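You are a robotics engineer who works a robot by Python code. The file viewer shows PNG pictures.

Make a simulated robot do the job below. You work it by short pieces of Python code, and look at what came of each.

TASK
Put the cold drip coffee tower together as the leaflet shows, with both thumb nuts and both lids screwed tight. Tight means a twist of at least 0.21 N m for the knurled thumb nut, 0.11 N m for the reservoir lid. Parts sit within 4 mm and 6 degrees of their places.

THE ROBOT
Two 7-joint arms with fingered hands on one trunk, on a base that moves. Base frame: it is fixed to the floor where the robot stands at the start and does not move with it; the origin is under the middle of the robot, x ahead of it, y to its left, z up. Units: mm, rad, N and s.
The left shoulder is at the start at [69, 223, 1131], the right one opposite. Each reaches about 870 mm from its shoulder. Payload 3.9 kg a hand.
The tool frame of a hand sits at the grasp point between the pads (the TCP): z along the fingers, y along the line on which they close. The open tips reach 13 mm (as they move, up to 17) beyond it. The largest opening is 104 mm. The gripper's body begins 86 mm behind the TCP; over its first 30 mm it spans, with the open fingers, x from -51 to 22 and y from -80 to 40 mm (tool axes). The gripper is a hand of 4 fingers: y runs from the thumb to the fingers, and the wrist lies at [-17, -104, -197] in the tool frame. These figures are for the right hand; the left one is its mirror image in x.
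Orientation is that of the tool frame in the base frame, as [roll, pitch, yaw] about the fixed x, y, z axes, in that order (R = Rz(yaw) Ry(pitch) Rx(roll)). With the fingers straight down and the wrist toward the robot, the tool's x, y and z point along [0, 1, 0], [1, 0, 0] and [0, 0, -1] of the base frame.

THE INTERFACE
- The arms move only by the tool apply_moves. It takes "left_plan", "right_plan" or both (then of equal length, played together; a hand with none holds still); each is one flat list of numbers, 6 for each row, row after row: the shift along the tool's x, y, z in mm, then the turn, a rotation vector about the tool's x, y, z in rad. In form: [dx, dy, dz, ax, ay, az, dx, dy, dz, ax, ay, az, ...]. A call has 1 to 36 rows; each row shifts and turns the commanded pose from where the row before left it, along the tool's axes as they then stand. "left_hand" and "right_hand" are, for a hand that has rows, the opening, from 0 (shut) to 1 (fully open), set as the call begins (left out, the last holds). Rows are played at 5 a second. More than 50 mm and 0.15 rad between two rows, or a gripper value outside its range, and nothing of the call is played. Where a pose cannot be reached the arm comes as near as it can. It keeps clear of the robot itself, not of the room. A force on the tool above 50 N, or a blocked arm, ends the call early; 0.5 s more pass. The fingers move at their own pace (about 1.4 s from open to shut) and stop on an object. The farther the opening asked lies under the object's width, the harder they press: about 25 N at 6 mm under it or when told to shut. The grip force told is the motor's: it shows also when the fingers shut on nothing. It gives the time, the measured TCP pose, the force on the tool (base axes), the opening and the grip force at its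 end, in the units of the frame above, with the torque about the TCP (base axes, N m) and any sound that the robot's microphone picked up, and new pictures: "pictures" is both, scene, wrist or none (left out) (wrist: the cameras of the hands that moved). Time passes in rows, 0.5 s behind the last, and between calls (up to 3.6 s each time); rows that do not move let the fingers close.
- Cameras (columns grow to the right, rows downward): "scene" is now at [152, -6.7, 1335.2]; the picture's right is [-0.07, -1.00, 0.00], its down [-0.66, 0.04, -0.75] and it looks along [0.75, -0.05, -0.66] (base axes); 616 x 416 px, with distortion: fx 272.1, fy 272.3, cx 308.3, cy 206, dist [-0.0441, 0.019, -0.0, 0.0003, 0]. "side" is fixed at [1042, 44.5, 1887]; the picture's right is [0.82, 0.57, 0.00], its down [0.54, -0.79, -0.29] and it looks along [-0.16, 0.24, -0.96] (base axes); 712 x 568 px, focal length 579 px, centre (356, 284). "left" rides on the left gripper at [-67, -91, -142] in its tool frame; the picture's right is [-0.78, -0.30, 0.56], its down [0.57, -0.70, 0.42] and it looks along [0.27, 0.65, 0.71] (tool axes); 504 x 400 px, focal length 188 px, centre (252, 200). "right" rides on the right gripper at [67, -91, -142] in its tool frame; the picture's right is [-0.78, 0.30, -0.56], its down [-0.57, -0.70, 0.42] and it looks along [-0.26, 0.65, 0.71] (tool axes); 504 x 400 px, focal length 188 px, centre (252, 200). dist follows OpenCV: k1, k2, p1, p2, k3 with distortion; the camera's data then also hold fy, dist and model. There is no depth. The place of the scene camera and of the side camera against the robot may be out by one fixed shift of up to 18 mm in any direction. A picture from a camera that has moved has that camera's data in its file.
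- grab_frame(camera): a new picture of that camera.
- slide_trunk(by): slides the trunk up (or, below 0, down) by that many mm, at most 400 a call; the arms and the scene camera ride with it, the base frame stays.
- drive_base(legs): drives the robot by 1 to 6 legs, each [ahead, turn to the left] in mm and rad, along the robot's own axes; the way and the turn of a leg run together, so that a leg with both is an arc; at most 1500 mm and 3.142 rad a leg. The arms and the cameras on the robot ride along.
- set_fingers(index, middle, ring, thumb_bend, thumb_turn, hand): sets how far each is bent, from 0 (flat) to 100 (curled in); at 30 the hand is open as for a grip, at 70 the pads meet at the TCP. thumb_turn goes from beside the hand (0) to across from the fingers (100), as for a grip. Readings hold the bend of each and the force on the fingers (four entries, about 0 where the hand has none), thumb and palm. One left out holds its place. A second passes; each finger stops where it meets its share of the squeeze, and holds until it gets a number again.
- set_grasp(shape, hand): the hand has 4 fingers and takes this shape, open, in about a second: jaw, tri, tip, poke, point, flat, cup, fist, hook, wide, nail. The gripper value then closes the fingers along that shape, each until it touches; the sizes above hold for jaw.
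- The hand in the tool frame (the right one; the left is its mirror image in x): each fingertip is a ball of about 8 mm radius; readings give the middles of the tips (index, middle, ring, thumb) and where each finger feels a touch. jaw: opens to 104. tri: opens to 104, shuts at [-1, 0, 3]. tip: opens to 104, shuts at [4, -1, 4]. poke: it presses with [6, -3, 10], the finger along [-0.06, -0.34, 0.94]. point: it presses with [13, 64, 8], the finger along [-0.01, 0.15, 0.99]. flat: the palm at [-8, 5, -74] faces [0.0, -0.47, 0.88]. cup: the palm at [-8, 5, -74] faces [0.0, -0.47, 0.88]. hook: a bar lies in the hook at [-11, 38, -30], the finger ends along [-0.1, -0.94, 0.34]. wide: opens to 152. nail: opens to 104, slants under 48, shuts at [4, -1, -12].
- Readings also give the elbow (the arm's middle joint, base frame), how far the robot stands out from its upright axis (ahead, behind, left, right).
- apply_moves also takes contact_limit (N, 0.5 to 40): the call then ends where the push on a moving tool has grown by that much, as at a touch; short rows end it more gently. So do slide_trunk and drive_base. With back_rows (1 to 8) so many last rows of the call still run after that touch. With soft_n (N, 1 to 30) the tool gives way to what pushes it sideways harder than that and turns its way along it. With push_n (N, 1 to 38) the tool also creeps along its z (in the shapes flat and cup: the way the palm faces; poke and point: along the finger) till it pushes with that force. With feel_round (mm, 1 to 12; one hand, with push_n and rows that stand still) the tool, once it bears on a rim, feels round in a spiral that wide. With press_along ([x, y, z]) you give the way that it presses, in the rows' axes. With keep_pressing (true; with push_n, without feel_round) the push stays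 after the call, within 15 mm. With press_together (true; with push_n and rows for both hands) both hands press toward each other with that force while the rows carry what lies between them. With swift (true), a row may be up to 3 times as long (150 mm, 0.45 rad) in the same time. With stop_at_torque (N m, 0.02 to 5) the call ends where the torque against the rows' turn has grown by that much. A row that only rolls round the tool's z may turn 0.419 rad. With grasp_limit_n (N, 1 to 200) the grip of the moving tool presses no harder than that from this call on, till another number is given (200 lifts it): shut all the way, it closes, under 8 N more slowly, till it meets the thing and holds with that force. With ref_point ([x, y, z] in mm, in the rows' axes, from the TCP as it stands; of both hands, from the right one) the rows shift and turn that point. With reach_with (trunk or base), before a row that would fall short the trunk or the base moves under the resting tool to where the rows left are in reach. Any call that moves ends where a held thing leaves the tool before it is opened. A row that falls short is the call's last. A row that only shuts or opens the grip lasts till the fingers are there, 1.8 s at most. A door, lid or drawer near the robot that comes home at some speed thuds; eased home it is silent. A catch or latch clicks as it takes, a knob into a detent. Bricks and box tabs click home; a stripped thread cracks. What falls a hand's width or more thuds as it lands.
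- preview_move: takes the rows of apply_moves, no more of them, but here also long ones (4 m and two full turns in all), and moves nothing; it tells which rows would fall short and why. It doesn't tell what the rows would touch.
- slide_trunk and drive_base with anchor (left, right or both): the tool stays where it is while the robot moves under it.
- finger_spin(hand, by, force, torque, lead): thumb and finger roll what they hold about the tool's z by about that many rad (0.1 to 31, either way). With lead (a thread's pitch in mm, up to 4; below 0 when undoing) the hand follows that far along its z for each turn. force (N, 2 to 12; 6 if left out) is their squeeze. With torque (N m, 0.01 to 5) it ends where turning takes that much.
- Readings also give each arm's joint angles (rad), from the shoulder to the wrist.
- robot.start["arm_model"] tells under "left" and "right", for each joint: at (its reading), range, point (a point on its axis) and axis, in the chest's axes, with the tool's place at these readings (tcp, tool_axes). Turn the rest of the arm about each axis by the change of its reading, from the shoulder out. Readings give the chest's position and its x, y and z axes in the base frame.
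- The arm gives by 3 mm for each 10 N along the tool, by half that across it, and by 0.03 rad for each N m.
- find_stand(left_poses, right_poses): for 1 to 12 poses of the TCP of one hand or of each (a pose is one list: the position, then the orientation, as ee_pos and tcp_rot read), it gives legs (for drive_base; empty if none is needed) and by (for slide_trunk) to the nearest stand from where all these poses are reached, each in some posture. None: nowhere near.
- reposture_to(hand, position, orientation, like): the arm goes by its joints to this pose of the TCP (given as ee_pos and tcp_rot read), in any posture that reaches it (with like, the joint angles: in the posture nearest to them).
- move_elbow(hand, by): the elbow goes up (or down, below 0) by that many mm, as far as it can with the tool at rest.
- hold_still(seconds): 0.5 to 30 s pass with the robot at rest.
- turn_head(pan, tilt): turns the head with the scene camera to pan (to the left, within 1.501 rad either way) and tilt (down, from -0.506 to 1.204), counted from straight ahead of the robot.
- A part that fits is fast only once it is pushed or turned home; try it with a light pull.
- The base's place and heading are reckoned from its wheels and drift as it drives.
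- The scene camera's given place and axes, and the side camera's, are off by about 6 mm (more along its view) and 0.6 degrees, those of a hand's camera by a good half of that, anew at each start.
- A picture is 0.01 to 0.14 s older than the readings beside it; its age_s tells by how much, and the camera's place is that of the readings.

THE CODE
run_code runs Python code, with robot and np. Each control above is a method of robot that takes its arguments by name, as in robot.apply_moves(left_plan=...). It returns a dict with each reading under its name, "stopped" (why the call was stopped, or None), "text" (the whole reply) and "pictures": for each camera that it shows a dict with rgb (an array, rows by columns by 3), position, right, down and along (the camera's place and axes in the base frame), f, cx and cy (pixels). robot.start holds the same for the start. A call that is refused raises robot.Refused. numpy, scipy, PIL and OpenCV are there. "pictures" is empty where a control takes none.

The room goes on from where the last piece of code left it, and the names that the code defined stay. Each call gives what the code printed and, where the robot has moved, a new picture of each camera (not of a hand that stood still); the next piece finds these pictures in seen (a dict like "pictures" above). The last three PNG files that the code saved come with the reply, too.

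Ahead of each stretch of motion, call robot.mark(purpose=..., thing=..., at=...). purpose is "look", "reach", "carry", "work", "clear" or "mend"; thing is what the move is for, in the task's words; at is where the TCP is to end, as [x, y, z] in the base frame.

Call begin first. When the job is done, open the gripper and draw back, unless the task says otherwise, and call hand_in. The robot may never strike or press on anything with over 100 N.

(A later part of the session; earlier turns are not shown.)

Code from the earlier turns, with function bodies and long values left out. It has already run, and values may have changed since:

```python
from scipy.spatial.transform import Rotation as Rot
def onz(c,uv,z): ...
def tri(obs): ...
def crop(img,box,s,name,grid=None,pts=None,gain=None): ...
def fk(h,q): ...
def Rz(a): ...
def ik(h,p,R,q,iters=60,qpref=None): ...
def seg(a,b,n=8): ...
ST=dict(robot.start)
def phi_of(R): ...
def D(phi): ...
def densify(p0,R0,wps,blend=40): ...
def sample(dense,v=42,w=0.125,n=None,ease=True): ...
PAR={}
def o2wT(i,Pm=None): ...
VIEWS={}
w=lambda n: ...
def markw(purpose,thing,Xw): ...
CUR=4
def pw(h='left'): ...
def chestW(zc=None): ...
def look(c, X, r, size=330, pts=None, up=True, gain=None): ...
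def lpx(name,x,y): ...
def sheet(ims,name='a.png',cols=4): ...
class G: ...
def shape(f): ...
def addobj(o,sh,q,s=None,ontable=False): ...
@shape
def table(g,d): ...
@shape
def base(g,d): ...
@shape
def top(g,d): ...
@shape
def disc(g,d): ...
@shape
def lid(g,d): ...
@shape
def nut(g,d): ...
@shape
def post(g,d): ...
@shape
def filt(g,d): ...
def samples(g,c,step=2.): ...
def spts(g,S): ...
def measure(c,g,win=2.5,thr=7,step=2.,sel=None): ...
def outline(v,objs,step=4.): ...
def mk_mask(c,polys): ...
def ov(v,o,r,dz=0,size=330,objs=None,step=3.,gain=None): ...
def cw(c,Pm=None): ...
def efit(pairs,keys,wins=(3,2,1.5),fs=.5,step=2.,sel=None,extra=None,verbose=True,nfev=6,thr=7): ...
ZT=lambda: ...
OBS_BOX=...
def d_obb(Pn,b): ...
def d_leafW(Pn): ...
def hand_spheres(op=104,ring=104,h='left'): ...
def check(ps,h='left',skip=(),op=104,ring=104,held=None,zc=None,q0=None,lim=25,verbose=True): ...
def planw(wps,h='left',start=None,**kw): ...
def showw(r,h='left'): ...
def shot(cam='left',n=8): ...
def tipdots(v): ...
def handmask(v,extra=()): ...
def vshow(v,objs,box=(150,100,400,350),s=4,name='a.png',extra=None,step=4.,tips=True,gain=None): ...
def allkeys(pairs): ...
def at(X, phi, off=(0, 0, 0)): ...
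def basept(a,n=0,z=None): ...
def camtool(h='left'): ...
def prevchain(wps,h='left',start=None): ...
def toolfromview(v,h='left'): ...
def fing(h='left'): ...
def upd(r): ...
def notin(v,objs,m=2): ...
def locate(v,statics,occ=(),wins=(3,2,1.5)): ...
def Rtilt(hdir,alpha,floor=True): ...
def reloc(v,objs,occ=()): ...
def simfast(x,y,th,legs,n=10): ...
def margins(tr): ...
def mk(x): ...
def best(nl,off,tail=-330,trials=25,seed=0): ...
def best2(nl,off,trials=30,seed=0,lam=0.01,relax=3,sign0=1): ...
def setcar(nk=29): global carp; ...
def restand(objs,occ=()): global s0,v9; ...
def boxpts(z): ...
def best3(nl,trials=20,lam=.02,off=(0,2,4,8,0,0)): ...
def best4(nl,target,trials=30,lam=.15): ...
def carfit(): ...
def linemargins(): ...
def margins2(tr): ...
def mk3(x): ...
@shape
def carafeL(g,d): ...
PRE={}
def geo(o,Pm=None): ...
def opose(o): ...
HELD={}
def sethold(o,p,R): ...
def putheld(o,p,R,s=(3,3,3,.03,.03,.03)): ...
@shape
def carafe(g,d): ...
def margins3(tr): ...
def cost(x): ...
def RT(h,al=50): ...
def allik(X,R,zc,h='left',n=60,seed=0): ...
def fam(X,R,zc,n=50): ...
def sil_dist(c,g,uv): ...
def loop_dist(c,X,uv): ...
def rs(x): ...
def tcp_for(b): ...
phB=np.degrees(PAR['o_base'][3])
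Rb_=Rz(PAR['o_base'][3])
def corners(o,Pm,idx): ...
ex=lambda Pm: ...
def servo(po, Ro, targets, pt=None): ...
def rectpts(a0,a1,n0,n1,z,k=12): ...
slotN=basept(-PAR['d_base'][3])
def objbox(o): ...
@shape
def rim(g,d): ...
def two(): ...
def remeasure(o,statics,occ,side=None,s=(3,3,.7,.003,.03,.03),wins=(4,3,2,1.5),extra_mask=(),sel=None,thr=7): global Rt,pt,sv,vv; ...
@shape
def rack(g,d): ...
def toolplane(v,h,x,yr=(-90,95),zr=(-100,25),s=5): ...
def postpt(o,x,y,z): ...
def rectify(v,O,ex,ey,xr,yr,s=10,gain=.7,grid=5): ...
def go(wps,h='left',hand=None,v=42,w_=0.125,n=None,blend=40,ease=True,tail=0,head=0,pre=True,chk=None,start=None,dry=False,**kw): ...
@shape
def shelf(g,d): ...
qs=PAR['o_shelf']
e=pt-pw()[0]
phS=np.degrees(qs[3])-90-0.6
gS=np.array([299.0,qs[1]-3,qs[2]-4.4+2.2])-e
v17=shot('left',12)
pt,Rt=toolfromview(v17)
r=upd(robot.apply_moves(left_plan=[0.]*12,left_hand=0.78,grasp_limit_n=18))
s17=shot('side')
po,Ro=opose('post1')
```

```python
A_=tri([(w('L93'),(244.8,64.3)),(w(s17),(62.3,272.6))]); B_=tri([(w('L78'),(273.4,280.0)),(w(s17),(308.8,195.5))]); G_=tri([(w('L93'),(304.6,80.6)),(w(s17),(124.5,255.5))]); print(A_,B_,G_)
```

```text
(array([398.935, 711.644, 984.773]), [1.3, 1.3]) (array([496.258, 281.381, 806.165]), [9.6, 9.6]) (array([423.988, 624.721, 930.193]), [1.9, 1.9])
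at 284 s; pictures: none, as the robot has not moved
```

```python
def d_leafW(Pn):
    a=np.array([540,726.]); b=np.array([399,986.]); d=b-a; Q=Pn[:,[0,2]]
    t=np.clip((Q-a)@d/(d@d),0,1); e=Q-(a+t[:,None]*d); dy=np.maximum(0,np.maximum(293-Pn[:,1],Pn[:,1]-713)); return np.sqrt((e**2).sum(1)+dy**2)-2
OBS_BOX['gus1b']=((428,372,895),(27,14,35),0); OBS_BOX['gus2b']=((428,635,895),(27,14,35),0)
def hand_spheres(op=104,ring=104,h='left'):
    Pn=[];r=[]
    for x,o in((-11,op),(11,op),(34,ring)):
        yt=o/2+7.5; k1=(x,0.80*yt+17,-14); k=(x,0.30*yt+38,-37)
        Pn+=list(seg(np.array([x,yt,3.]),np.array(k1),3))+list(seg(np.array(k1),np.array(k),3))+list(seg(np.array(k),np.array([x,24,-80.]),4)); r+=[8,8.5,9.5,9.5,10,10.5,10.5,12,12,13]
    yt=op/2+7.5; k=(0,-(0.35*yt+32),-42); Pn+=list(seg(np.array([0,-yt,2.]),np.array(k),5))+list(seg(np.array(k),np.array([0,-45,-95.]),4)); r+=[8.5,10,11,12,13,14,17,20,22]
    for x in(-2,31):
        for y,z in((20,-103),(-20,-108),(-55,-120)): Pn.append((x,y,z)); r.append(21)
    Pn+=[(15,-70,-150),(17,-104,-197),(-67,-91,-142),(-40,-85,-150)]; r+=[44,52,22,18]
    Pn=np.array(Pn,float)
    if h=='right': Pn[:,0]*=-1
    return Pn,np.array(r,float)
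helds=(np.array([[4.5+x,y,2.4] for x in np.linspace(-108,108,13) for y in(-39.5,0,42.5)]+[[4.5+s*117,y,2.4] for s in(-1,1) for y in(37,42.5)]),np.full(43,4.5))
phI=phB-90; offS=np.array([4.5,-2,2.4]); zG=885.5
def shelfat(a,n,z): return at(basept(a,n,z),phI,offS)
p0,R0=pw(); pL=p0+[0,0,55]
wS=[(pL+[0,15,70],0,40),(np.array([275,200,1005.]),-8,110),(shelfat(-135,-91,1020),phI,40),(shelfat(-50,-91,1015),phI,22),(shelfat(-45,-90,925),phI,22),(shelfat(0,-88,zG+0.5),phI)]
rows,ps=planw(wS,start=(pL,R0),v=30); q=check(ps,op=91,ring=91,held=helds,skip=('shelf',),zc=1429,lim=40)
q=check([(shelfat(0,n,zG),D(phI)) for n in(-70,-50,-30,-15,0)],op=91,ring=91,skip=('shelf',),zc=1429,q0=q,lim=60)
markw('carry','shelf',wS[-1][0])
r=upd(robot.slide_trunk(by=55)); showw(r); fing()
```

```text
rows 31 ikfail [20, 21, 22, 23, 24, 25, 26, 27, 28, 29, 30] q [-1.12  2.51  0.13  1.44 -1.51 -0.7   2.97] elbow [ 174.  447. 1556.] near {('hand', 'rack'): (37, 0), ('held', 'post1'): (12, 30), ('hand', 'post1'): (0, 22), ('held', 'leaflet'): (13, 25), ('hand', 'leaflet'): (18, 26), ('held', 'gus2b'): (11, 28), ('held', 'post2'): (11, 30), ('held', 'gus2'): (18, 30), ('hand', 'gus2b'): (34, 30)}
rows 5 ikfail [0, 1, 2, 3, 4] q [ 0.9   1.46 -2.35  1.2  -2.12 -0.69  2.97] elbow [ 126.  516. 1417.] near {('hand', 'gus2'): (52, 0), ('hand', 'gus2b'): (41, 0), ('hand', 'post1'): (17, 0), ('hand', 'post2'): (55, 2), ('hand', 'leaflet'): (50, 0)}
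t 285.5 l p [ 296.9 -127.9  810. ] phi -0.5 tilt [-0.2 -0.2] F [-0.6 -0.  -1.1] T [ 0.03 -0.01  0.  ] w 90.6 gf 17.9 elb [ 118.  196. 1156.] q [ 0.31 -0.04 -1.62  1.05 -0.38 -1.15  1.83] zc 1428.5
  tips [[-13.0, 51.6, 3.9], [10.6, 53.0, 3.9], [33.9, 51.4, -0.2], [-1.7, -50.2, 3.8]] touch [[-11.9, 47.2, -0.8], [11.5, 47.5, 5.0], [33.5, 45.9, -0.8], [-0.9, -44.6, 1.6]] ff [10.4, 1.7, 2.8, 0.0, 15.0, 0.0] bend [35.0, 35.0, 36.0, 36.0, 98.0]
at 286 s; pictures: scene, right, left, side
```

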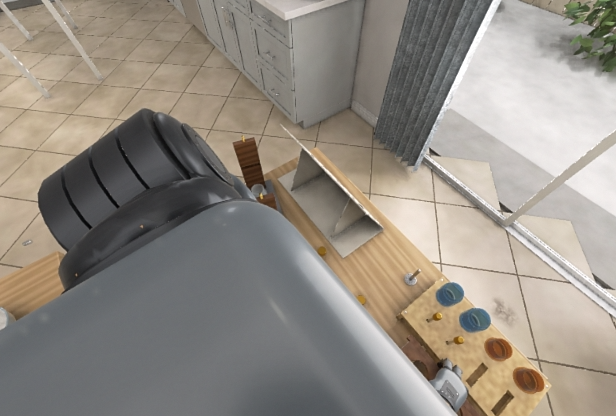

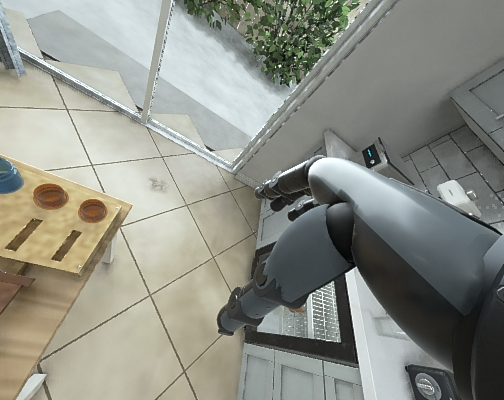

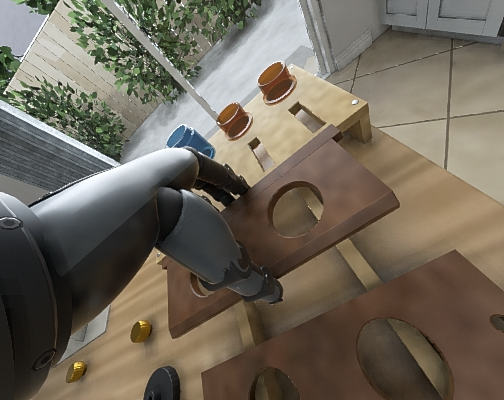

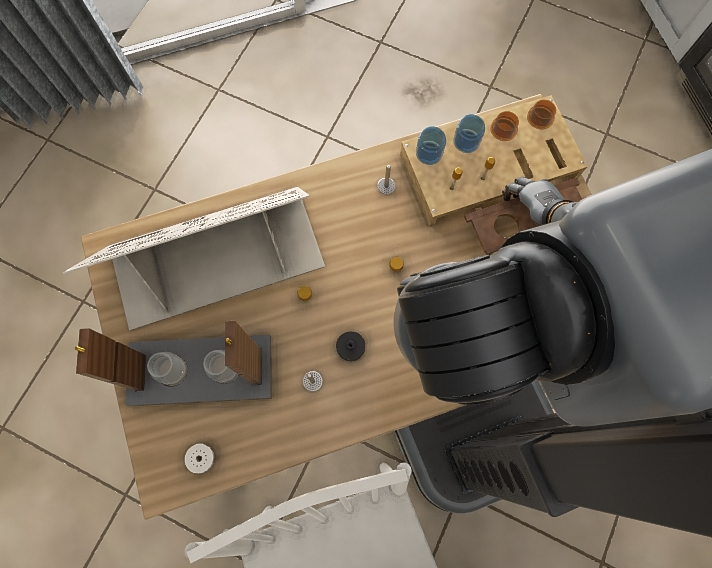

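```python
for X in (shelfat(0,-88,zG),shelfat(0,0,zG),shelfat(-100,-91,1020)):
    print(X.round(0))
    for q,el in allik(X,D(phI),1429,n=70):
        if q[5]<0.3: print('    ',q.round(2),el.round(0))
def trace(ps,zc=None,q0=None,every=3):
    cp,cR=chestW(zc); q=np.array(ST['left_joint angles'] if q0 is None else q0)
    for i,(p,R) in enumerate(ps):
        q,e=ik('left',cR.T@(p-cp),cR.T@R,q,25)
        if i%every==0 or i==len(ps)-1: print(i,p.round(0),round(phi_of(R)),q.round(2),(fk('left',q)[2][3]@cR.T+cp).round(0),'FAIL' if e>3e-3 else '')
    return q
trace(ps)
prevchain(wS)
```

```text
[316. 565. 888.]
     [ 0.85  1.41 -2.08  1.17 -2.37 -0.51 -2.26] [ 138.  511. 1404.]
     [ 0.53  1.49 -1.55  1.26 -2.83 -0.38 -2.  ] [  97.  521. 1395.]
     [-0.06  1.42 -0.73  1.44  2.46 -0.28 -1.27] [  29.  521. 1366.]
     [-0.3   1.25 -0.36  1.49  1.91 -0.38 -0.92] [ -13.  507. 1328.]
     [-0.33  0.63  0.27  1.49  1.22 -0.91 -0.93] [ -43.  409. 1206.]
     [-0.11  0.26  0.68  1.46  0.85 -1.25 -1.15] [  18.  330. 1154.]
     [ 0.19  0.07  1.09  1.42  0.51 -1.44 -1.4 ] [ 100.  287. 1150.]
     [ 0.55  0.05  1.57  1.34  0.12 -1.53 -1.71] [ 191.  277. 1185.]
     [ 0.86  0.2   2.04  1.25 -0.3  -1.49 -2.01] [ 256.  304. 1244.]
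     [ 1.09  0.51  2.54  1.15 -0.79 -1.3  -2.28] [ 281.  364. 1318.]
     [ 0.01  1.45 -1.12  1.42  0.55  0.28  0.69] [  32.  522. 1367.]
[231. 589. 888.]
     [ 0.77  1.47 -2.2   1.17 -2.19 -0.69 -2.46] [ 113.  519. 1407.]
     [ 0.09  1.56 -1.18  1.28 -2.83 -0.48 -2.12] [  41.  527. 1400.]
     [-0.5   1.34 -0.28  1.45  2.44 -0.4  -1.43] [ -41.  512. 1363.]
     [-0.54  0.72  0.32  1.52  1.46 -0.86 -1.08] [ -98.  420. 1241.]
     [-0.19  0.22  0.86  1.5   0.9  -1.36 -1.31] [ -10.  321. 1154.]
     [ 0.47  0.11  1.68  1.38  0.16 -1.66 -1.83] [ 166.  298. 1176.]
     [ 0.84  0.38  2.25  1.24 -0.44 -1.57 -2.22] [ 243.  352. 1254.]
[ 292.  468. 1022.]
     [-0.22  2.   -0.65  1.99 -2.83 -0.1  -1.85] [  41.  511. 1528.]
     [-0.87  1.12  0.22  2.18  1.14 -0.57 -0.19] [-125.  478. 1362.]
     [-0.61  0.5   0.38  2.18  0.98 -1.13 -0.53] [-124.  366. 1217.]
     [-0.35  0.09  0.58  2.18  0.76 -1.49 -0.8 ] [ -51.  272. 1152.]
     [ 0.89 -0.27  1.75  2.04 -0.17 -1.87 -1.78] [ 249.  170. 1237.]
     [ 1.4   0.11  2.3   1.92 -0.69 -1.65 -2.29] [ 334.  236. 1371.]
     [ 0.22  2.   -1.1   2.16  2.67  0.04 -1.11] [  33.  511. 1529.]
     [-0.99  1.53  0.07  1.88 -0.69  0.18  1.85] [ -64.  514. 1445.]
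     [ 2.76  1.84  2.54  2.1   2.23  0.13 -0.76] [  46.  509. 1537.]
0 [ 298. -124.  825.] 0 [ 0.31 -0.01 -1.61  1.14 -0.38 -1.2   1.79] [ 120.  205. 1152.] 
3 [295. -77. 894.] -1 [ 0.29  0.22 -1.55  1.58 -0.37 -1.37  1.65] [ 118.  273. 1152.] 
6 [289.   4. 926.] -3 [ 0.26  0.53 -1.52  1.91 -0.38 -1.36  1.58] [ 107.  358. 1174.] 
9 [283.  85. 959.] -5 [ 0.23  0.85 -1.49  2.18 -0.38 -1.27  1.56] [  89.  437. 1223.] 
12 [279. 167. 988.] -7 [ 0.19  1.22 -1.43  2.36 -0.37 -1.07  1.58] [  64.  500. 1306.] 
15 [ 277.  253. 1007.] -10 [ 0.13  1.6  -1.34  2.4  -0.43 -0.74  1.72] [  40.  528. 1409.] 
18 [ 279.  340. 1015.] -13 [ 0.05  1.86 -1.21  2.25 -0.76 -0.37  2.15] [  30.  523. 1485.] 
21 [ 284.  427. 1021.] -15 [-1.01  2.35 -0.17  1.93 -1.58 -0.46  2.97] [ 127.  475. 1556.] FAIL
24 [ 304.  510. 1013.] -16 [-1.12  2.54 -0.19  1.66 -1.65 -0.67  2.97] [ 172.  448. 1555.] FAIL
27 [307. 525. 928.] -16 [-1.12  2.48  0.05  1.57 -1.52 -0.63  2.97] [ 166.  454. 1553.] FAIL
30 [316. 565. 888.] -16 [-1.12  2.51  0.13  1.44 -1.51 -0.7   2.97] [ 174.  447. 1555.] FAIL
preview: left hand would fall short: row 10, 11, 12 (row 10: joint 7 at its end (1 is at the shoulder); short by 65.0 mm and 0.035 rad; another posture of the arm reaches the last pose; with reach_with the robot looks for a place from which the rows are in reach) (of 13)
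at 286 s; pictures: scene, side
```

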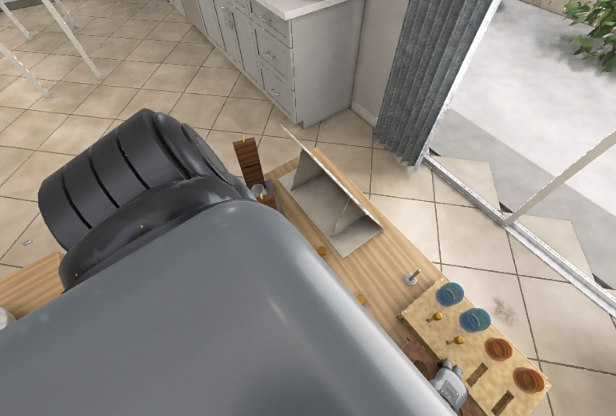

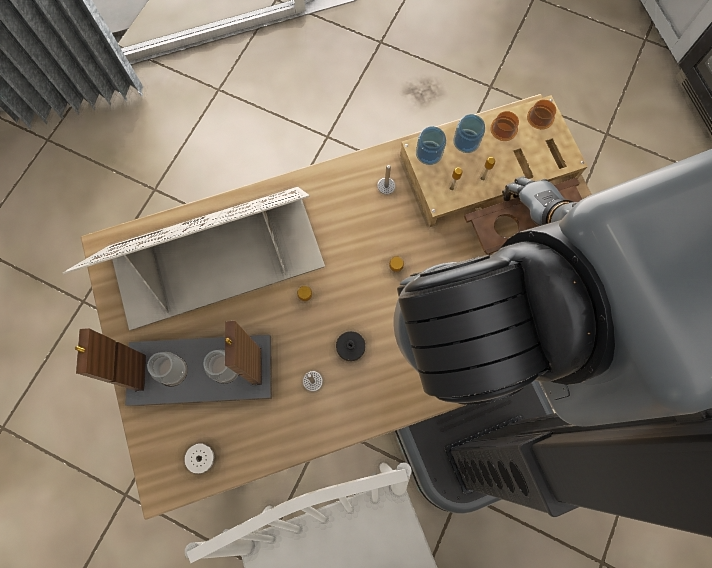

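```python
p0,R0=pw()
def tryS(via,verbose=False):
    wS=[(p0+[5,10,75],0,40)]+via+[(shelfat(-38,-93,1022),phI,22),(shelfat(-38,-91,935),phI,25),(shelfat(0,-88,zG+0.5),phI)]
    rows,ps=planw(wS,v=32); q=check(ps,op=91,ring=91,held=helds,skip=('shelf','rack'),lim=25)
    return wS,ps,q
for x1,x2 in ((380,380),(430,430),(480,470),(520,500)):
    print(x1,x2); wS,ps,q=tryS([(np.array([x1,20,985.]),-3,100),(np.array([x2,330,1030.]),-10,120)])
for f in (20,40):
    print('phi',f); wS,ps,q=tryS([(np.array([400,20,985.]),f,100),(np.array([380,330,1030.]),f,120)])
```

```text
380 380
rows 31 ikfail [] q [-0.29  1.18 -0.5   1.19 -0.56  0.44  1.45] elbow [ -19.  497. 1307.] near {('held', 'leaflet'): (12, 25), ('hand', 'leaflet'): (12, 26), ('held', 'post1'): (12, 30), ('held', 'gus2b'): (10, 28), ('hand', 'post1'): (16, 29), ('held', 'post2'): (11, 30), ('held', 'gus2'): (18, 30)}
430 430
rows 32 ikfail [] q [-0.22  1.29 -0.72  1.27 -0.17  0.36  1.21] elbow [  -3.  509. 1331.] near {('held', 'leaflet'): (13, 26), ('hand', 'leaflet'): (12, 27), ('held', 'post1'): (12, 31), ('held', 'gus2b'): (10, 29), ('hand', 'post1'): (16, 30), ('held', 'post2'): (11, 31), ('held', 'gus2'): (18, 31)}
480 470
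rows 33 ikfail [] q [-0.17  1.35 -0.84  1.32  0.05  0.32  1.06] elbow [   7.  514. 1343.] near {('hand', 'leaflet'): (12, 28), ('held', 'post1'): (12, 32), ('held', 'leaflet'): (14, 27), ('held', 'gus2b'): (10, 30), ('hand', 'post1'): (16, 31), ('held', 'post2'): (11, 32), ('held', 'gus2'): (18, 32)}
520 500
rows 35 ikfail [] q [-0.13  1.38 -0.91  1.35  0.19  0.31  0.96] elbow [  13.  517. 1349.] near {('hand', 'leaflet'): (12, 30), ('held', 'post1'): (12, 34), ('held', 'leaflet'): (13, 29), ('held', 'gus2b'): (10, 32), ('hand', 'post1'): (16, 33), ('held', 'post2'): (11, 34), ('held', 'gus2'): (18, 34)}
phi 20
rows 31 ikfail [] q [-0.25  1.26 -0.65  1.24 -0.29  0.38  1.3 ] elbow [  -8.  506. 1324.] near {('held', 'leaflet'): (13, 25), ('hand', 'leaflet'): (12, 26), ('held', 'post1'): (12, 30), ('held', 'gus2b'): (10, 28), ('hand', 'post1'): (16, 29), ('held', 'post2'): (11, 30), ('held', 'gus2'): (18, 30)}
phi 40
rows 31 ikfail [] q [-0.14  1.37 -0.9   1.34  0.17  0.31  0.98] elbow [  12.  516. 1348.] near {('hand', 'leaflet'): (12, 26), ('held', 'leaflet'): (14, 25), ('held', 'post1'): (12, 30), ('held', 'gus2b'): (10, 28), ('hand', 'post1'): (16, 29), ('held', 'post2'): (11, 30), ('held', 'gus2'): (18, 30)}
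at 286 s; pictures: none, as the robot has not moved
```

```python
def elbow_sim(q,by,zc=None,h='left'):
    q=np.array(q,float); p,R,pts,_=fk(h,q); z1=pts[3][2]+by
    for it in range(200):
        pp,RR,pts,axs=fk(h,q); J=np.vstack([np.cross(axs,pp-pts).T/300,axs.T]); nv=np.linalg.svd(J)[2][-1]
        dz=(fk(h,q+nv*0.01)[2][3][2]-pts[3][2])/0.01; err=z1-pts[3][2]
        if abs(err)<2 or abs(dz)<8: break
        q,_=ik(h,p,R,q+nv*np.clip(err/dz,-.04,.04),10)
    return q
tail_=[(shelfat(-38,-93,1022),phI,22),(shelfat(-38,-91,935),phI,25),(shelfat(0,-88,zG+0.5),phI)]
for V,by in (([370,170,1000],-90),([370,170,1000],-130),([340,280,1020],-200),([340,280,1020],-240)):
    V=np.array(V,float); w1=[(p0+[5,10,75],0,50),(V,-8)]; rows,ps=planw(w1,v=34); q=check(ps,op=91,ring=91,held=helds,skip=('shelf','rack'),lim=25)
    q=elbow_sim(q,by); cp,cR=chestW(); print('  elbow',q.round(2),(fk('left',q)[2][3]@cR.T+cp).round(0))
    rows,ps=planw([(shelfat(-130,-93,1022),phI,40)]+tail_,start=(V,D(-8)),v=30); q=check(ps,op=91,ring=91,held=helds,skip=('shelf','rack'),lim=30,q0=q)
    q=check([(shelfat(0,n,zG),D(phI)) for n in(-70,-50,-30,-15,0)],op=91,ring=91,skip=('shelf',),q0=q,lim=60); print()
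```

```text
rows 13 ikfail [] q [ 0.3   1.13 -1.25  2.26 -0.06 -1.02  1.39] elbow [  98.  488. 1293.] near {('held', 'leaflet'): (15, 12)}
  elbow [-0.16  0.75 -0.78  2.23 -0.08 -1.09  0.85] [  -2.  418. 1203.]
rows 19 ikfail [11] q [ 0.01  1.45 -1.12  1.43  0.57  0.28  0.68] elbow [  32.  522. 1368.] near {('held', 'leaflet'): (9, 13), ('hand', 'leaflet'): (10, 3), ('hand', 'post1'): (4, 10), ('held', 'post1'): (12, 18), ('held', 'gus2b'): (10, 16), ('held', 'post2'): (11, 18), ('held', 'gus2'): (18, 18)}
rows 5 ikfail [] q [-0.27  1.51 -0.97  1.47  0.68  0.4   0.5 ] elbow [  -6.  523. 1386.] near {('hand', 'gus2'): (52, 0), ('hand', 'gus2b'): (41, 0), ('hand', 'post1'): (17, 0), ('hand', 'post2'): (55, 2), ('hand', 'leaflet'): (50, 0)}

rows 13 ikfail [] q [ 0.3   1.13 -1.25  2.26 -0.06 -1.02  1.39] elbow [  98.  488. 1293.] near {('held', 'leaflet'): (15, 12)}
  elbow [-0.34  0.4  -0.59  2.21 -0.13 -1.11  0.47] [ -52.  329. 1165.]
rows 19 ikfail [] q [-0.38  1.04 -0.11  1.5   1.6  -0.55 -0.84] elbow [ -40.  480. 1285.] near {('held', 'leaflet'): (9, 13), ('hand', 'leaflet'): (10, 3), ('hand', 'post1'): (4, 10), ('held', 'post1'): (12, 18), ('held', 'gus2b'): (10, 16), ('held', 'post2'): (11, 18), ('held', 'gus2'): (18, 18)}
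rows 5 ikfail [] q [-0.6   1.01  0.08  1.52  1.79 -0.61 -1.1 ] elbow [ -91.  470. 1300.] near {('hand', 'gus2'): (52, 0), ('hand', 'gus2b'): (41, 0), ('hand', 'post1'): (17, 0), ('hand', 'post2'): (55, 2), ('hand', 'leaflet'): (50, 0)}

rows 16 ikfail [] q [ 0.18  1.59 -1.19  2.34 -0.15 -0.67  1.58] elbow [  51.  528. 1411.] near {('held', 'leaflet'): (6, 11), ('hand', 'leaflet'): (17, 13)}
  elbow [-0.53  0.6  -0.29  2.36  0.19 -1.01  0.31] [-103.  380. 1212.]
rows 15 ikfail [] q [-0.38  0.98 -0.04  1.5   1.54 -0.61 -0.84] elbow [ -45.  471. 1272.] near {('hand', 'leaflet'): (13, 10), ('held', 'leaflet'): (9, 9), ('hand', 'post1'): (4, 6), ('held', 'post1'): (12, 14), ('held', 'gus2b'): (10, 12), ('held', 'post2'): (11, 14), ('held', 'gus2'): (18, 14)}
rows 5 ikfail [] q [-0.6   0.95  0.13  1.52  1.71 -0.65 -1.09] elbow [ -95.  461. 1289.] near {('hand', 'gus2'): (52, 0), ('hand', 'gus2b'): (41, 0), ('hand', 'post1'): (17, 0), ('hand', 'post2'): (55, 2), ('hand', 'leaflet'): (50, 0)}

rows 16 ikfail [] q [ 0.18  1.59 -1.19  2.34 -0.15 -0.67  1.58] elbow [  51.  528. 1411.] near {('held', 'leaflet'): (6, 11), ('hand', 'leaflet'): (17, 13)}
  elbow [-0.55  0.21 -0.19  2.36  0.16 -1.14 -0.05] [-105.  278. 1173.]
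rows 15 ikfail [] q [-0.32  0.6   0.3   1.49  1.19 -0.94 -0.94] elbow [ -41.  403. 1200.] near {('hand', 'leaflet'): (13, 10), ('held', 'leaflet'): (9, 9), ('hand', 'post1'): (4, 6), ('held', 'post1'): (12, 14), ('held', 'gus2b'): (10, 12), ('held', 'post2'): (11, 14), ('held', 'gus2'): (18, 14)}
rows 5 ikfail [] q [-0.49  0.59  0.42  1.52  1.34 -0.97 -1.11] elbow [ -91.  397. 1216.] near {('hand', 'gus2'): (52, 0), ('hand', 'gus2b'): (41, 0), ('hand', 'post1'): (17, 0), ('hand', 'post2'): (55, 2), ('hand', 'leaflet'): (50, 0)}
at 286 s; pictures: none, as the robot has not moved
```

```python
markw('carry','shelf',shelfat(0,-88,zG))
p0,R0=pw(); V=np.array([365,150,1020.])
r=go([(p0+[5,10,80],0,50),(V,-8)],v=32,chk=dict(op=91,ring=91,held=helds,skip=('shelf','rack'),lim=30)); fing()
r=upd(robot.move_elbow(hand='left',by=-150)); showw(r); fing()
w2=[(shelfat(-135,-93,1024),phI,40),(shelfat(-46,-92,1022),phI,20),(shelfat(-46,-91,935),phI,25),(shelfat(0,-88,zG+0.5),phI)]
q=go(w2,v=28,chk=dict(op=91,ring=91,held=helds,skip=('shelf','rack'),lim=30),dry=True)
q=check([(shelfat(0,n,zG),D(phI)) for n in(-70,-50,-30,-15,0)],op=91,ring=91,skip=('shelf',),q0=q,lim=60)
prevchain(w2+[(shelfat(0,0,zG),phI)])
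```

```text
rows 14 ikfail [] q [ 0.3   1.09 -1.23  2.31 -0.04 -1.12  1.35] elbow [ 101.  481. 1282.] near {}
t 287.0 l p [310.3 -85.9 904.8] phi -0.9 tilt [ 0.3 -0.2] F [0.5 0.5 0. ] T [-0.01  0.01  0.  ] w 79.1 gf 0.1 elb [ 125.  266. 1155.] q [ 0.3   0.2  -1.51  1.58 -0.36 -1.37  1.61] zc 1429.4
   > stopped in row 6 (left hand): the held thing left the tool; the commanded pose is now the measured one
  tips [[-11.1, 46.8, 3.6], [10.8, 47.3, 3.7], [33.3, 47.0, 0.3], [-0.3, -47.3, 2.4]] touch None ff [0.0, 0.1, 0.1, 0.0, 0.0, 0.0] bend [40.0, 40.0, 40.0, 39.0, 99.0]
t 288.0 l p [308.7 -85.2 905. ] phi -0.9 tilt [ 0.2 -0.2] F [ 0.4 -0.   0.1] T [0.02 0.02 0.02] w 81.0 gf 0.0 elb [  44.  239. 1139.] q [ 0.02  0.1  -1.29  1.53 -0.6  -1.25  1.37] zc 1430.1
   > left hand out of reach, approached as far as the arm can: row 1
  tips [[-11.0, 47.6, 3.4], [11.0, 47.6, 3.7], [33.5, 48.2, 0.8], [-0.3, -49.6, 3.1]] touch None ff [0.0, 0.0, 0.0, 0.1, 0.0, 0.1] bend [39.0, 39.0, 39.0, 39.0, 99.0]
rows 29 ikfail [] q [-0.24  1.26 -0.65  1.23 -0.3   0.38  1.29] elbow [  -8.  505. 1324.] near {('held', 'post1'): (12, 28), ('hand', 'post1'): (6, 20), ('hand', 'leaflet'): (16, 23), ('held', 'leaflet'): (13, 23), ('held', 'gus2b'): (11, 26), ('held', 'post2'): (11, 28), ('held', 'gus2'): (18, 28)}
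rows 5 ikfail [] q [-0.53  1.23 -0.44  1.27 -0.23  0.46  1.11] elbow [ -61.  497. 1335.] near {('hand', 'gus2'): (52, 0), ('hand', 'gus2b'): (41, 0), ('hand', 'post1'): (17, 0), ('hand', 'post2'): (55, 2), ('hand', 'leaflet'): (50, 0)}
preview: every row is in reach (of 13)
at 288 s; pictures: scene, left, side
```

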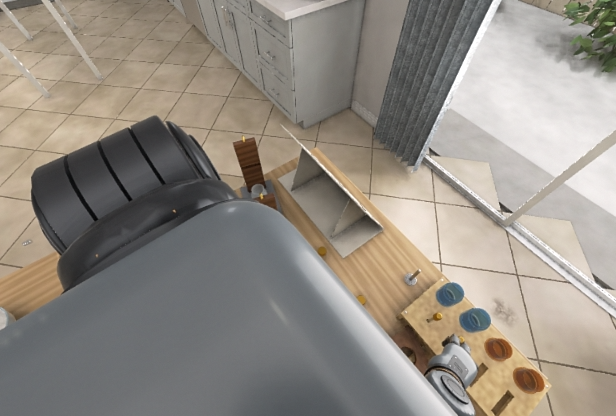

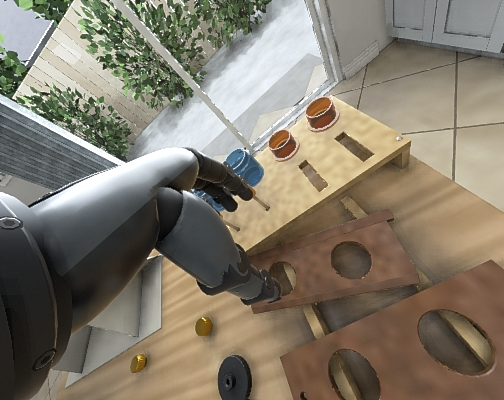

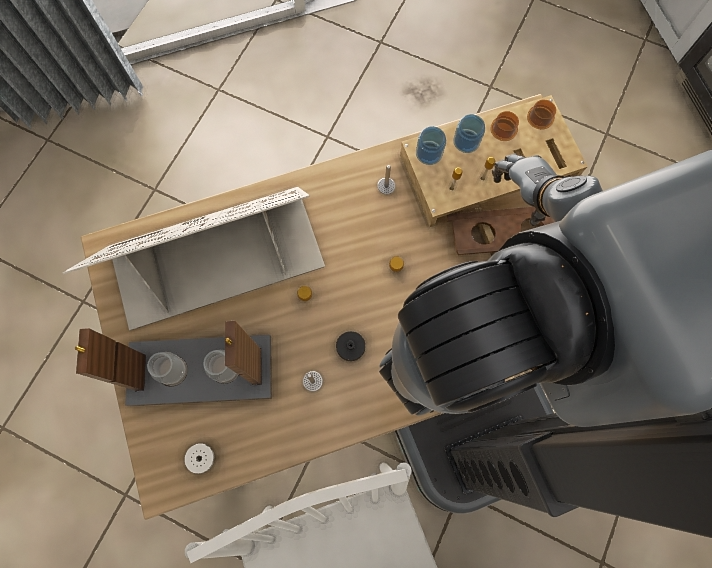

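```python
_go=go
def go(*a,**k):
    r=_go(*a,**k)
    if isinstance(r,dict) and r.get('stopped') and 'left the tool' in r['stopped']: raise RuntimeError('DROPPED')
    return r
v18=shot('left',12); s18=shot('side'); handmask(v18,[[(200,275),(262,262),(288,290),(286,312),(236,312)]])
locate(v18,['lid2','top','nut2','nut1'],occ=[])
c=w(v18); h1=onz(c,(351,260),757); h2=onz(w(s18),(484,233),757); print(h1,h2)
ang=np.arctan2(*(h2-h1)[[1,0]]); addobj('shelf','shelf',np.r_[(h1+h2)/2,ang,0,0],[8,8,4,.1,.03,.03]); PRE.pop('shelf',None)
mk_mask(VIEWS[s18],[[(470,270),(520,228),(560,228),(530,215),(500,170),(600,150),(712,150),(712,400),(400,400),(400,290)]])
print(efit([(v18,'shelf'),(s18,'shelf')],['o_shelf'],wins=(5,3,2,1.5),fs=.4,sel={'shelf':None,(s18,'shelf'):notin(s18,['rack'])}))
vshow(v18,['shelf','top','rack'],(200,130,504,400),5,'a.png',step=6); vshow(s18,['shelf','rack'],(420,170,580,290),8,'b.png',step=5)
```

```text
view L99 [ 1.849 -0.365  0.049 -0.005  0.002 -0.   ] {'lid2': (49, 0.09), 'top': (318, 0.15), 'nut2': (29, 0.31), 'nut1': (28, 0.15)}
[ 284.876 -142.673  757.   ] [309.943 -42.327 757.   ]
  o_shelf [299.547 -91.558 756.047   1.335  -0.004   0.   ]
{('L99', 'shelf'): (240, 0.31), ('S100', 'shelf'): (122, 0.2)}
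at 288 s; pictures: a.png, b.png
```

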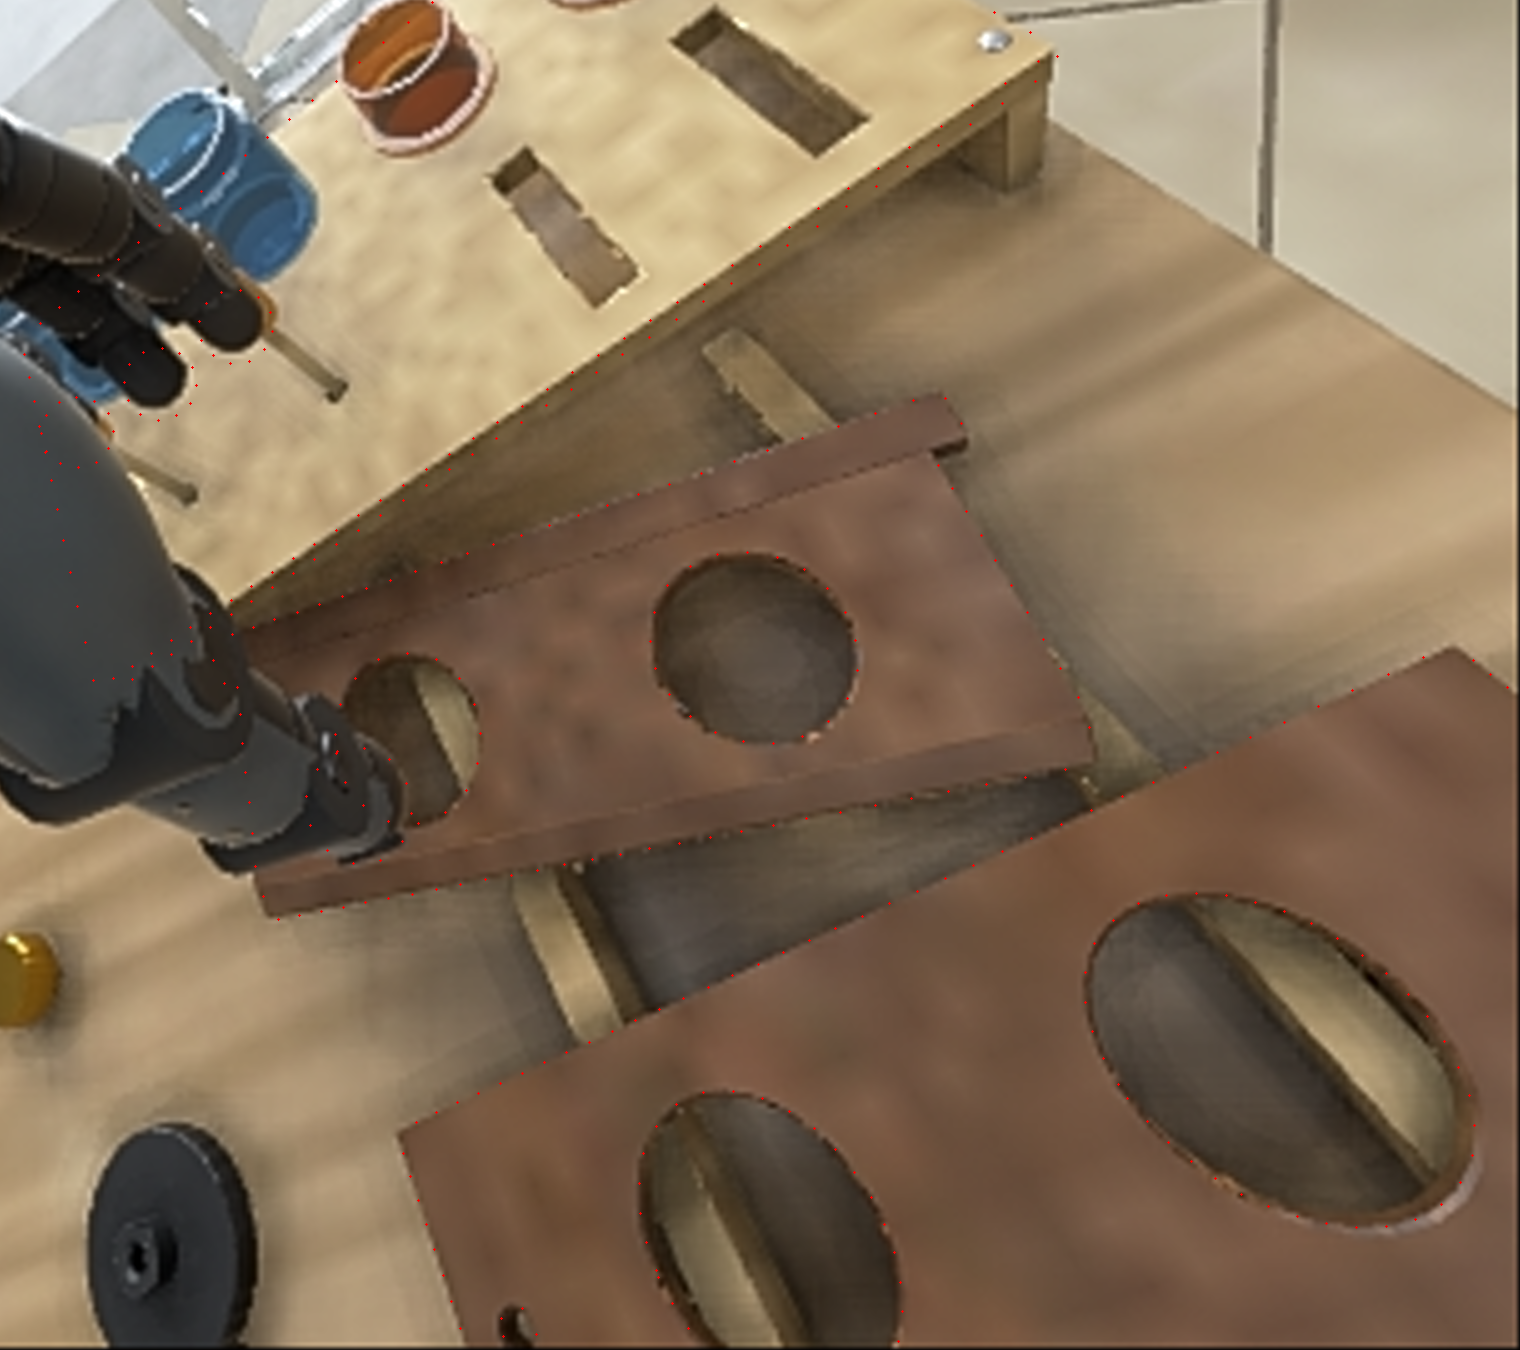

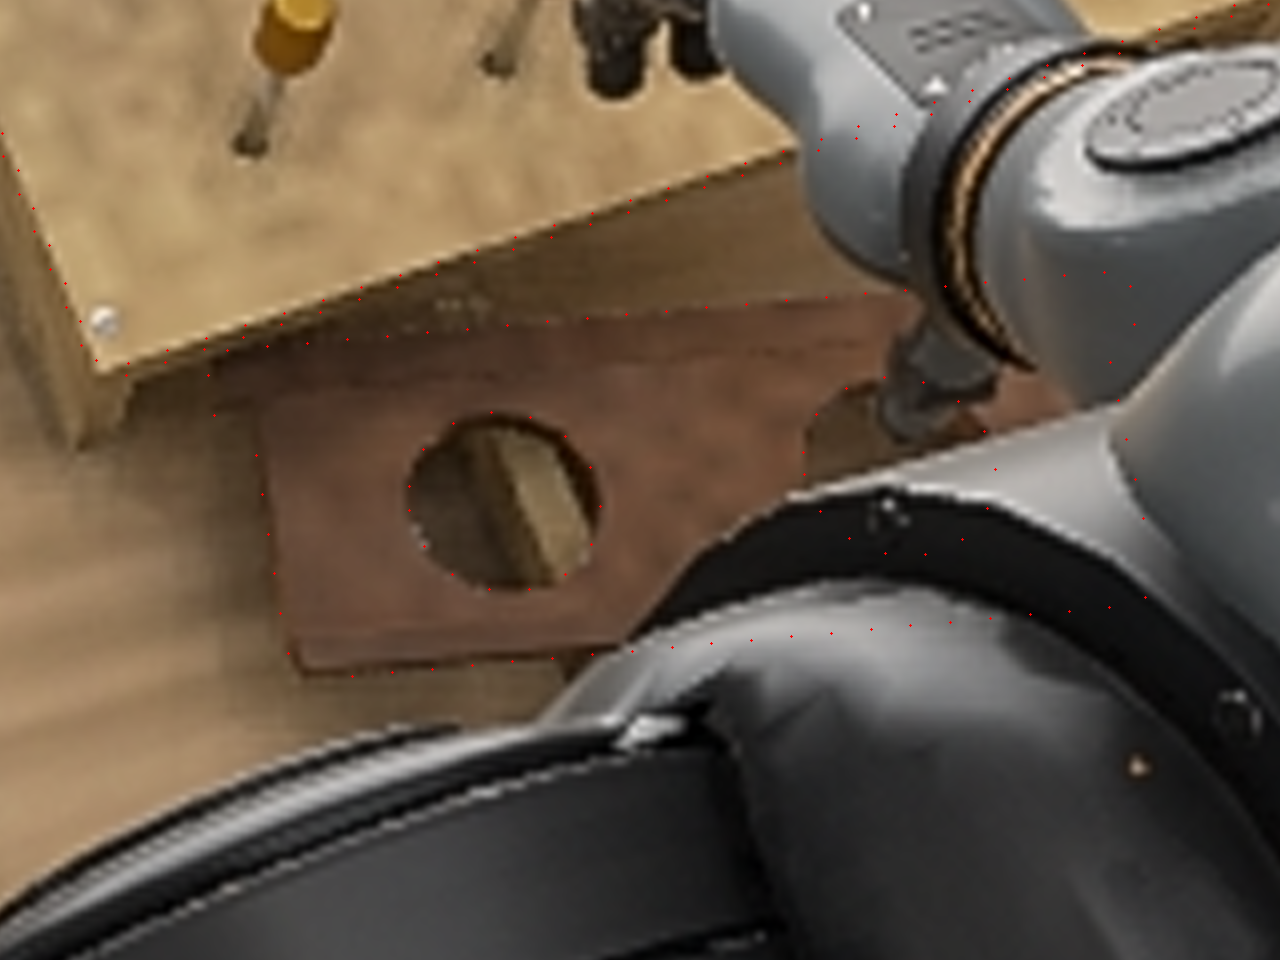

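```python
def toolpose(v):
    S_=VIEWS[v]['ST']; Rw,tw=o2wT(VIEWS[v]['st']); return Rw@np.array(S_['left_ee_pos'])+tw,Rw@Rot.from_euler('xyz',S_['left_tcp_rot']).as_matrix()
Pc,Rc,_=camtool('left'); print(Pc,Rc)
box=np.array([Pc+Rc@[a,b,c] for a in(-13,13) for b in(-13,13) for c in(-24,0)]); 
edges=np.vstack([np.linspace(box[i],box[j],5) for i in range(8) for j in range(i) if bin(i^j).count('1')==1])
ax7=np.array([0,-.602,-.799]); u1=np.array([1.,0,0]); u2=np.cross(ax7,u1); wc=np.array([17,-104,-197.])
rings=np.vstack([[wc-ax7*s+rr*(np.cos(t)*u1+np.sin(t)*u2) for t in np.linspace(0,6.28,24)] for s,rr in((45,38),(75,38))])
ims=[]
for v in ('S66','S68','S77','S80','S84','S87','S100','S62'):
    p,R=toolpose(v); ims.append(look(v,p+R@[-20,-80,-140],110,450,pts=[edges@R.T+p,rings@R.T+p],gain=.7))
sheet(ims,'a.png',4)
qs=PAR['o_shelf']; phP=np.degrees(qs[3])-180; gW=np.r_[qs[:2],756]; gW2=np.array([294,-121,754.]); phT=phB-180; p0,R0=pw()
for dz in (0,50,90):
    up=np.array([0,0,dz]); print(dz)
    wps=[(gW+[0,0,110]+up,phP,30),(gW+up,phP,0),(gW2+up,phP,0),(gW2+[0,0,120]+up,phP,50),(np.array([330,200,1030.])+up,phT,80),(basept(-30,-92,1030)+up,phT,30),(basept(0,-88,888)+up,phT,0),(basept(0,0,888)+up,phT)]
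    prevchain(wps); ps=sample(densify(p0,R0,[(x[0]-up,)+tuple(x[1:]) for x in wps],30),v=40,w=0.14,ease=False); check(ps,op=54,ring=-30,skip=('shelf','top','table','rack'),zc=1430-dz,lim=30)
```

```text
[ -66.975  -90.725 -141.885] [[-0.776  0.573  0.265]
 [-0.296 -0.701  0.648]
 [ 0.557  0.425  0.714]]
0
preview: every row is in reach (of 24)
rows 42 ikfail [14, 15, 25, 26, 27] q [ 0.75  1.18 -2.42  0.74  0.2   1.27 -0.01] elbow [ 152.  492. 1344.] near {('hand', 'post2'): (0, 41), ('hand', 'leaflet'): (30, 39), ('arm', 'post2'): (24, 41)}
50
preview: every row is in reach (of 24)
rows 42 ikfail [] q [ 0.7   1.44 -1.64  1.08  2.6  -1.25 -2.62] elbow [ 125.  514. 1348.] near {('hand', 'post2'): (0, 41), ('hand', 'leaflet'): (30, 39), ('arm', 'post2'): (24, 41)}
90
preview: every row is in reach (of 24)
rows 42 ikfail [] q [ 0.46  1.57 -1.23  1.26  2.43 -1.3  -2.49] elbow [  84.  525. 1329.] near {('hand', 'post2'): (0, 41), ('hand', 'leaflet'): (30, 39), ('arm', 'post2'): (24, 41)}
at 288 s; pictures: scene, side, a.png
```

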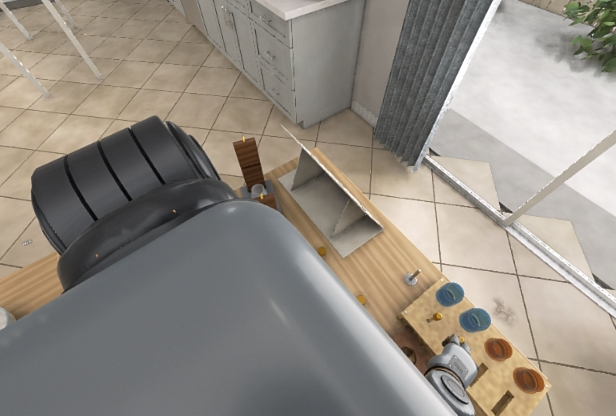

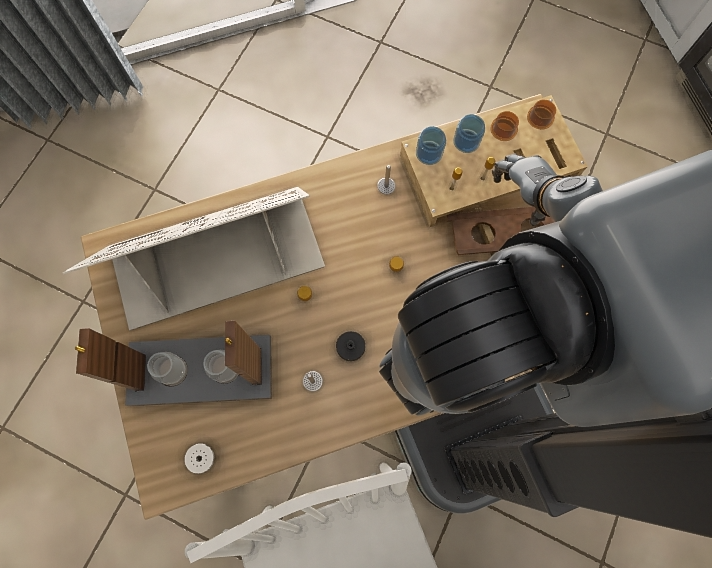

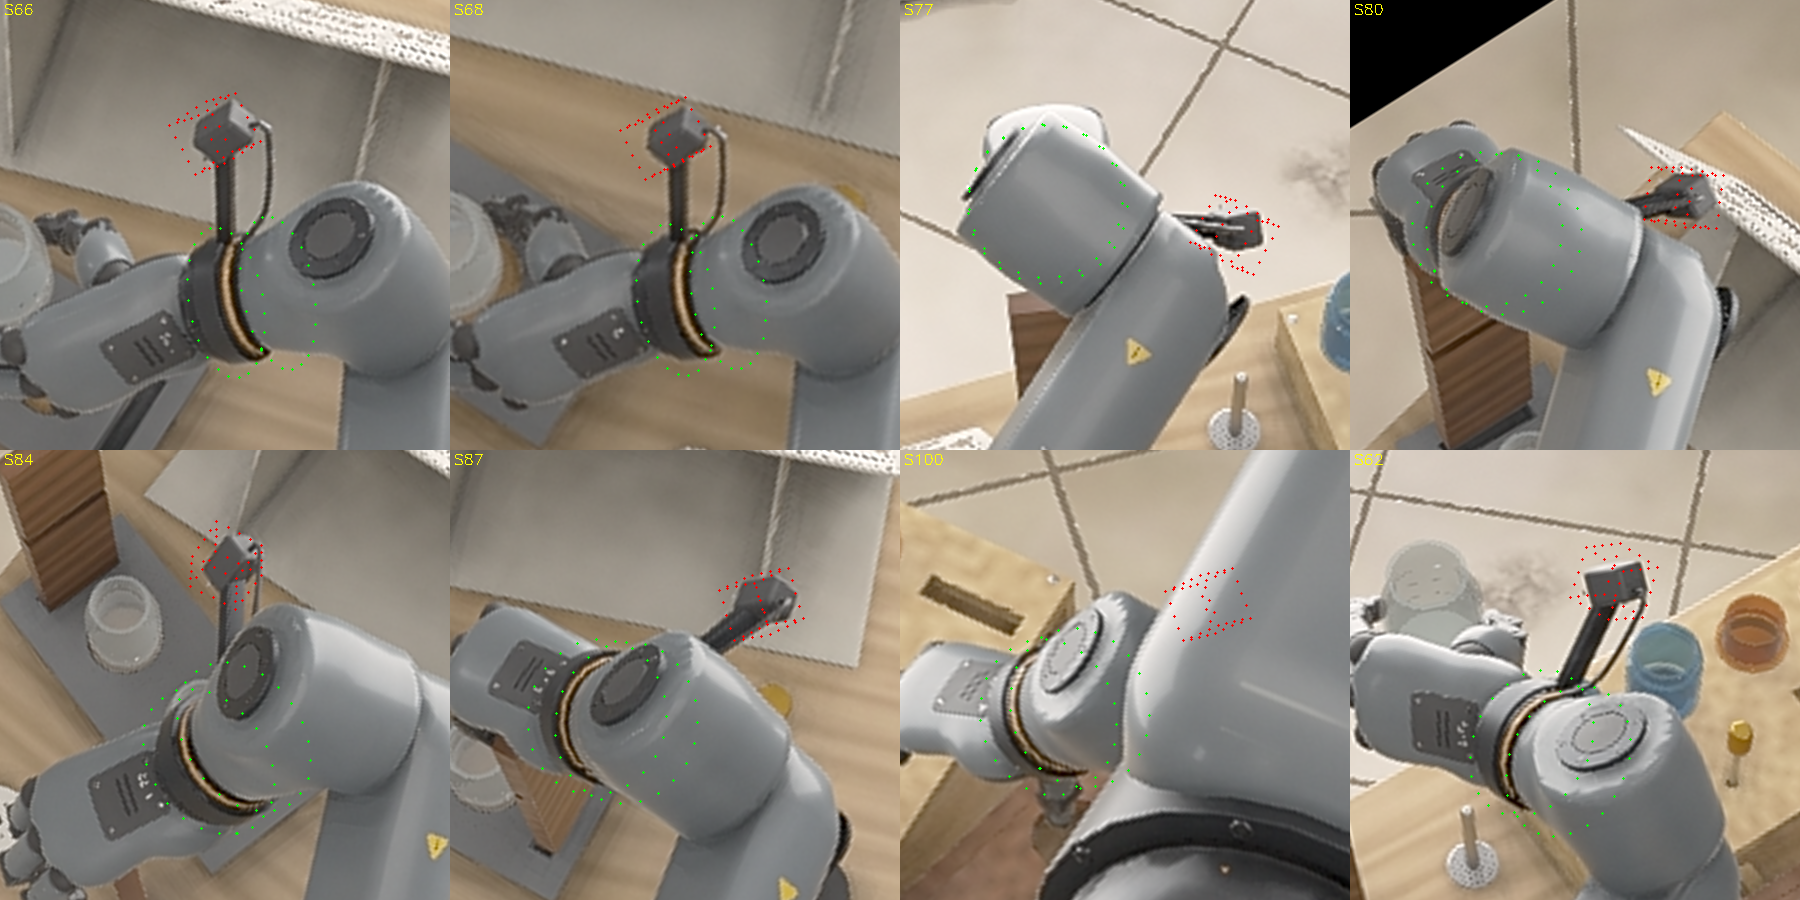

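```python
def armW(S_,st=None):
    x,y,th=PAR['st%d'%(st or CUR)]; cp=np.array([x,y,S_['chest position'][2]]); cR=Rz(th); _,_,pts,axs=fk('left',S_['left_joint angles']); return pts@cR.T+cp,axs@cR.T
ims=[]
for v in ('S66','S77','S80','S84','S87','S62'):
    P_,A_=armW(VIEWS[v]['ST']); ims.append(look(v,(P_[5]*2+P_[4])/3,190,600,pts=[np.array([P_[5]+A_[5]*s for s in range(0,101,10)]),np.array([P_[5]-A_[5]*s for s in range(0,101,10)]),np.vstack([seg(P_[3],P_[4],8),seg(P_[4],P_[5],12),seg(P_[5],P_[6],6)])],gain=.7))
sheet(ims,'a.png',3); p,R=toolpose('S77'); P_,A_=armW(VIEWS['S77']['ST']); print((P_[4:]-p)@R)
```

```text
[[ 112.601 -325.855 -176.615]
 [  19.538 -105.711 -196.281]
 [  19.649  -72.675 -152.334]]
at 288 s; pictures: a.png
```

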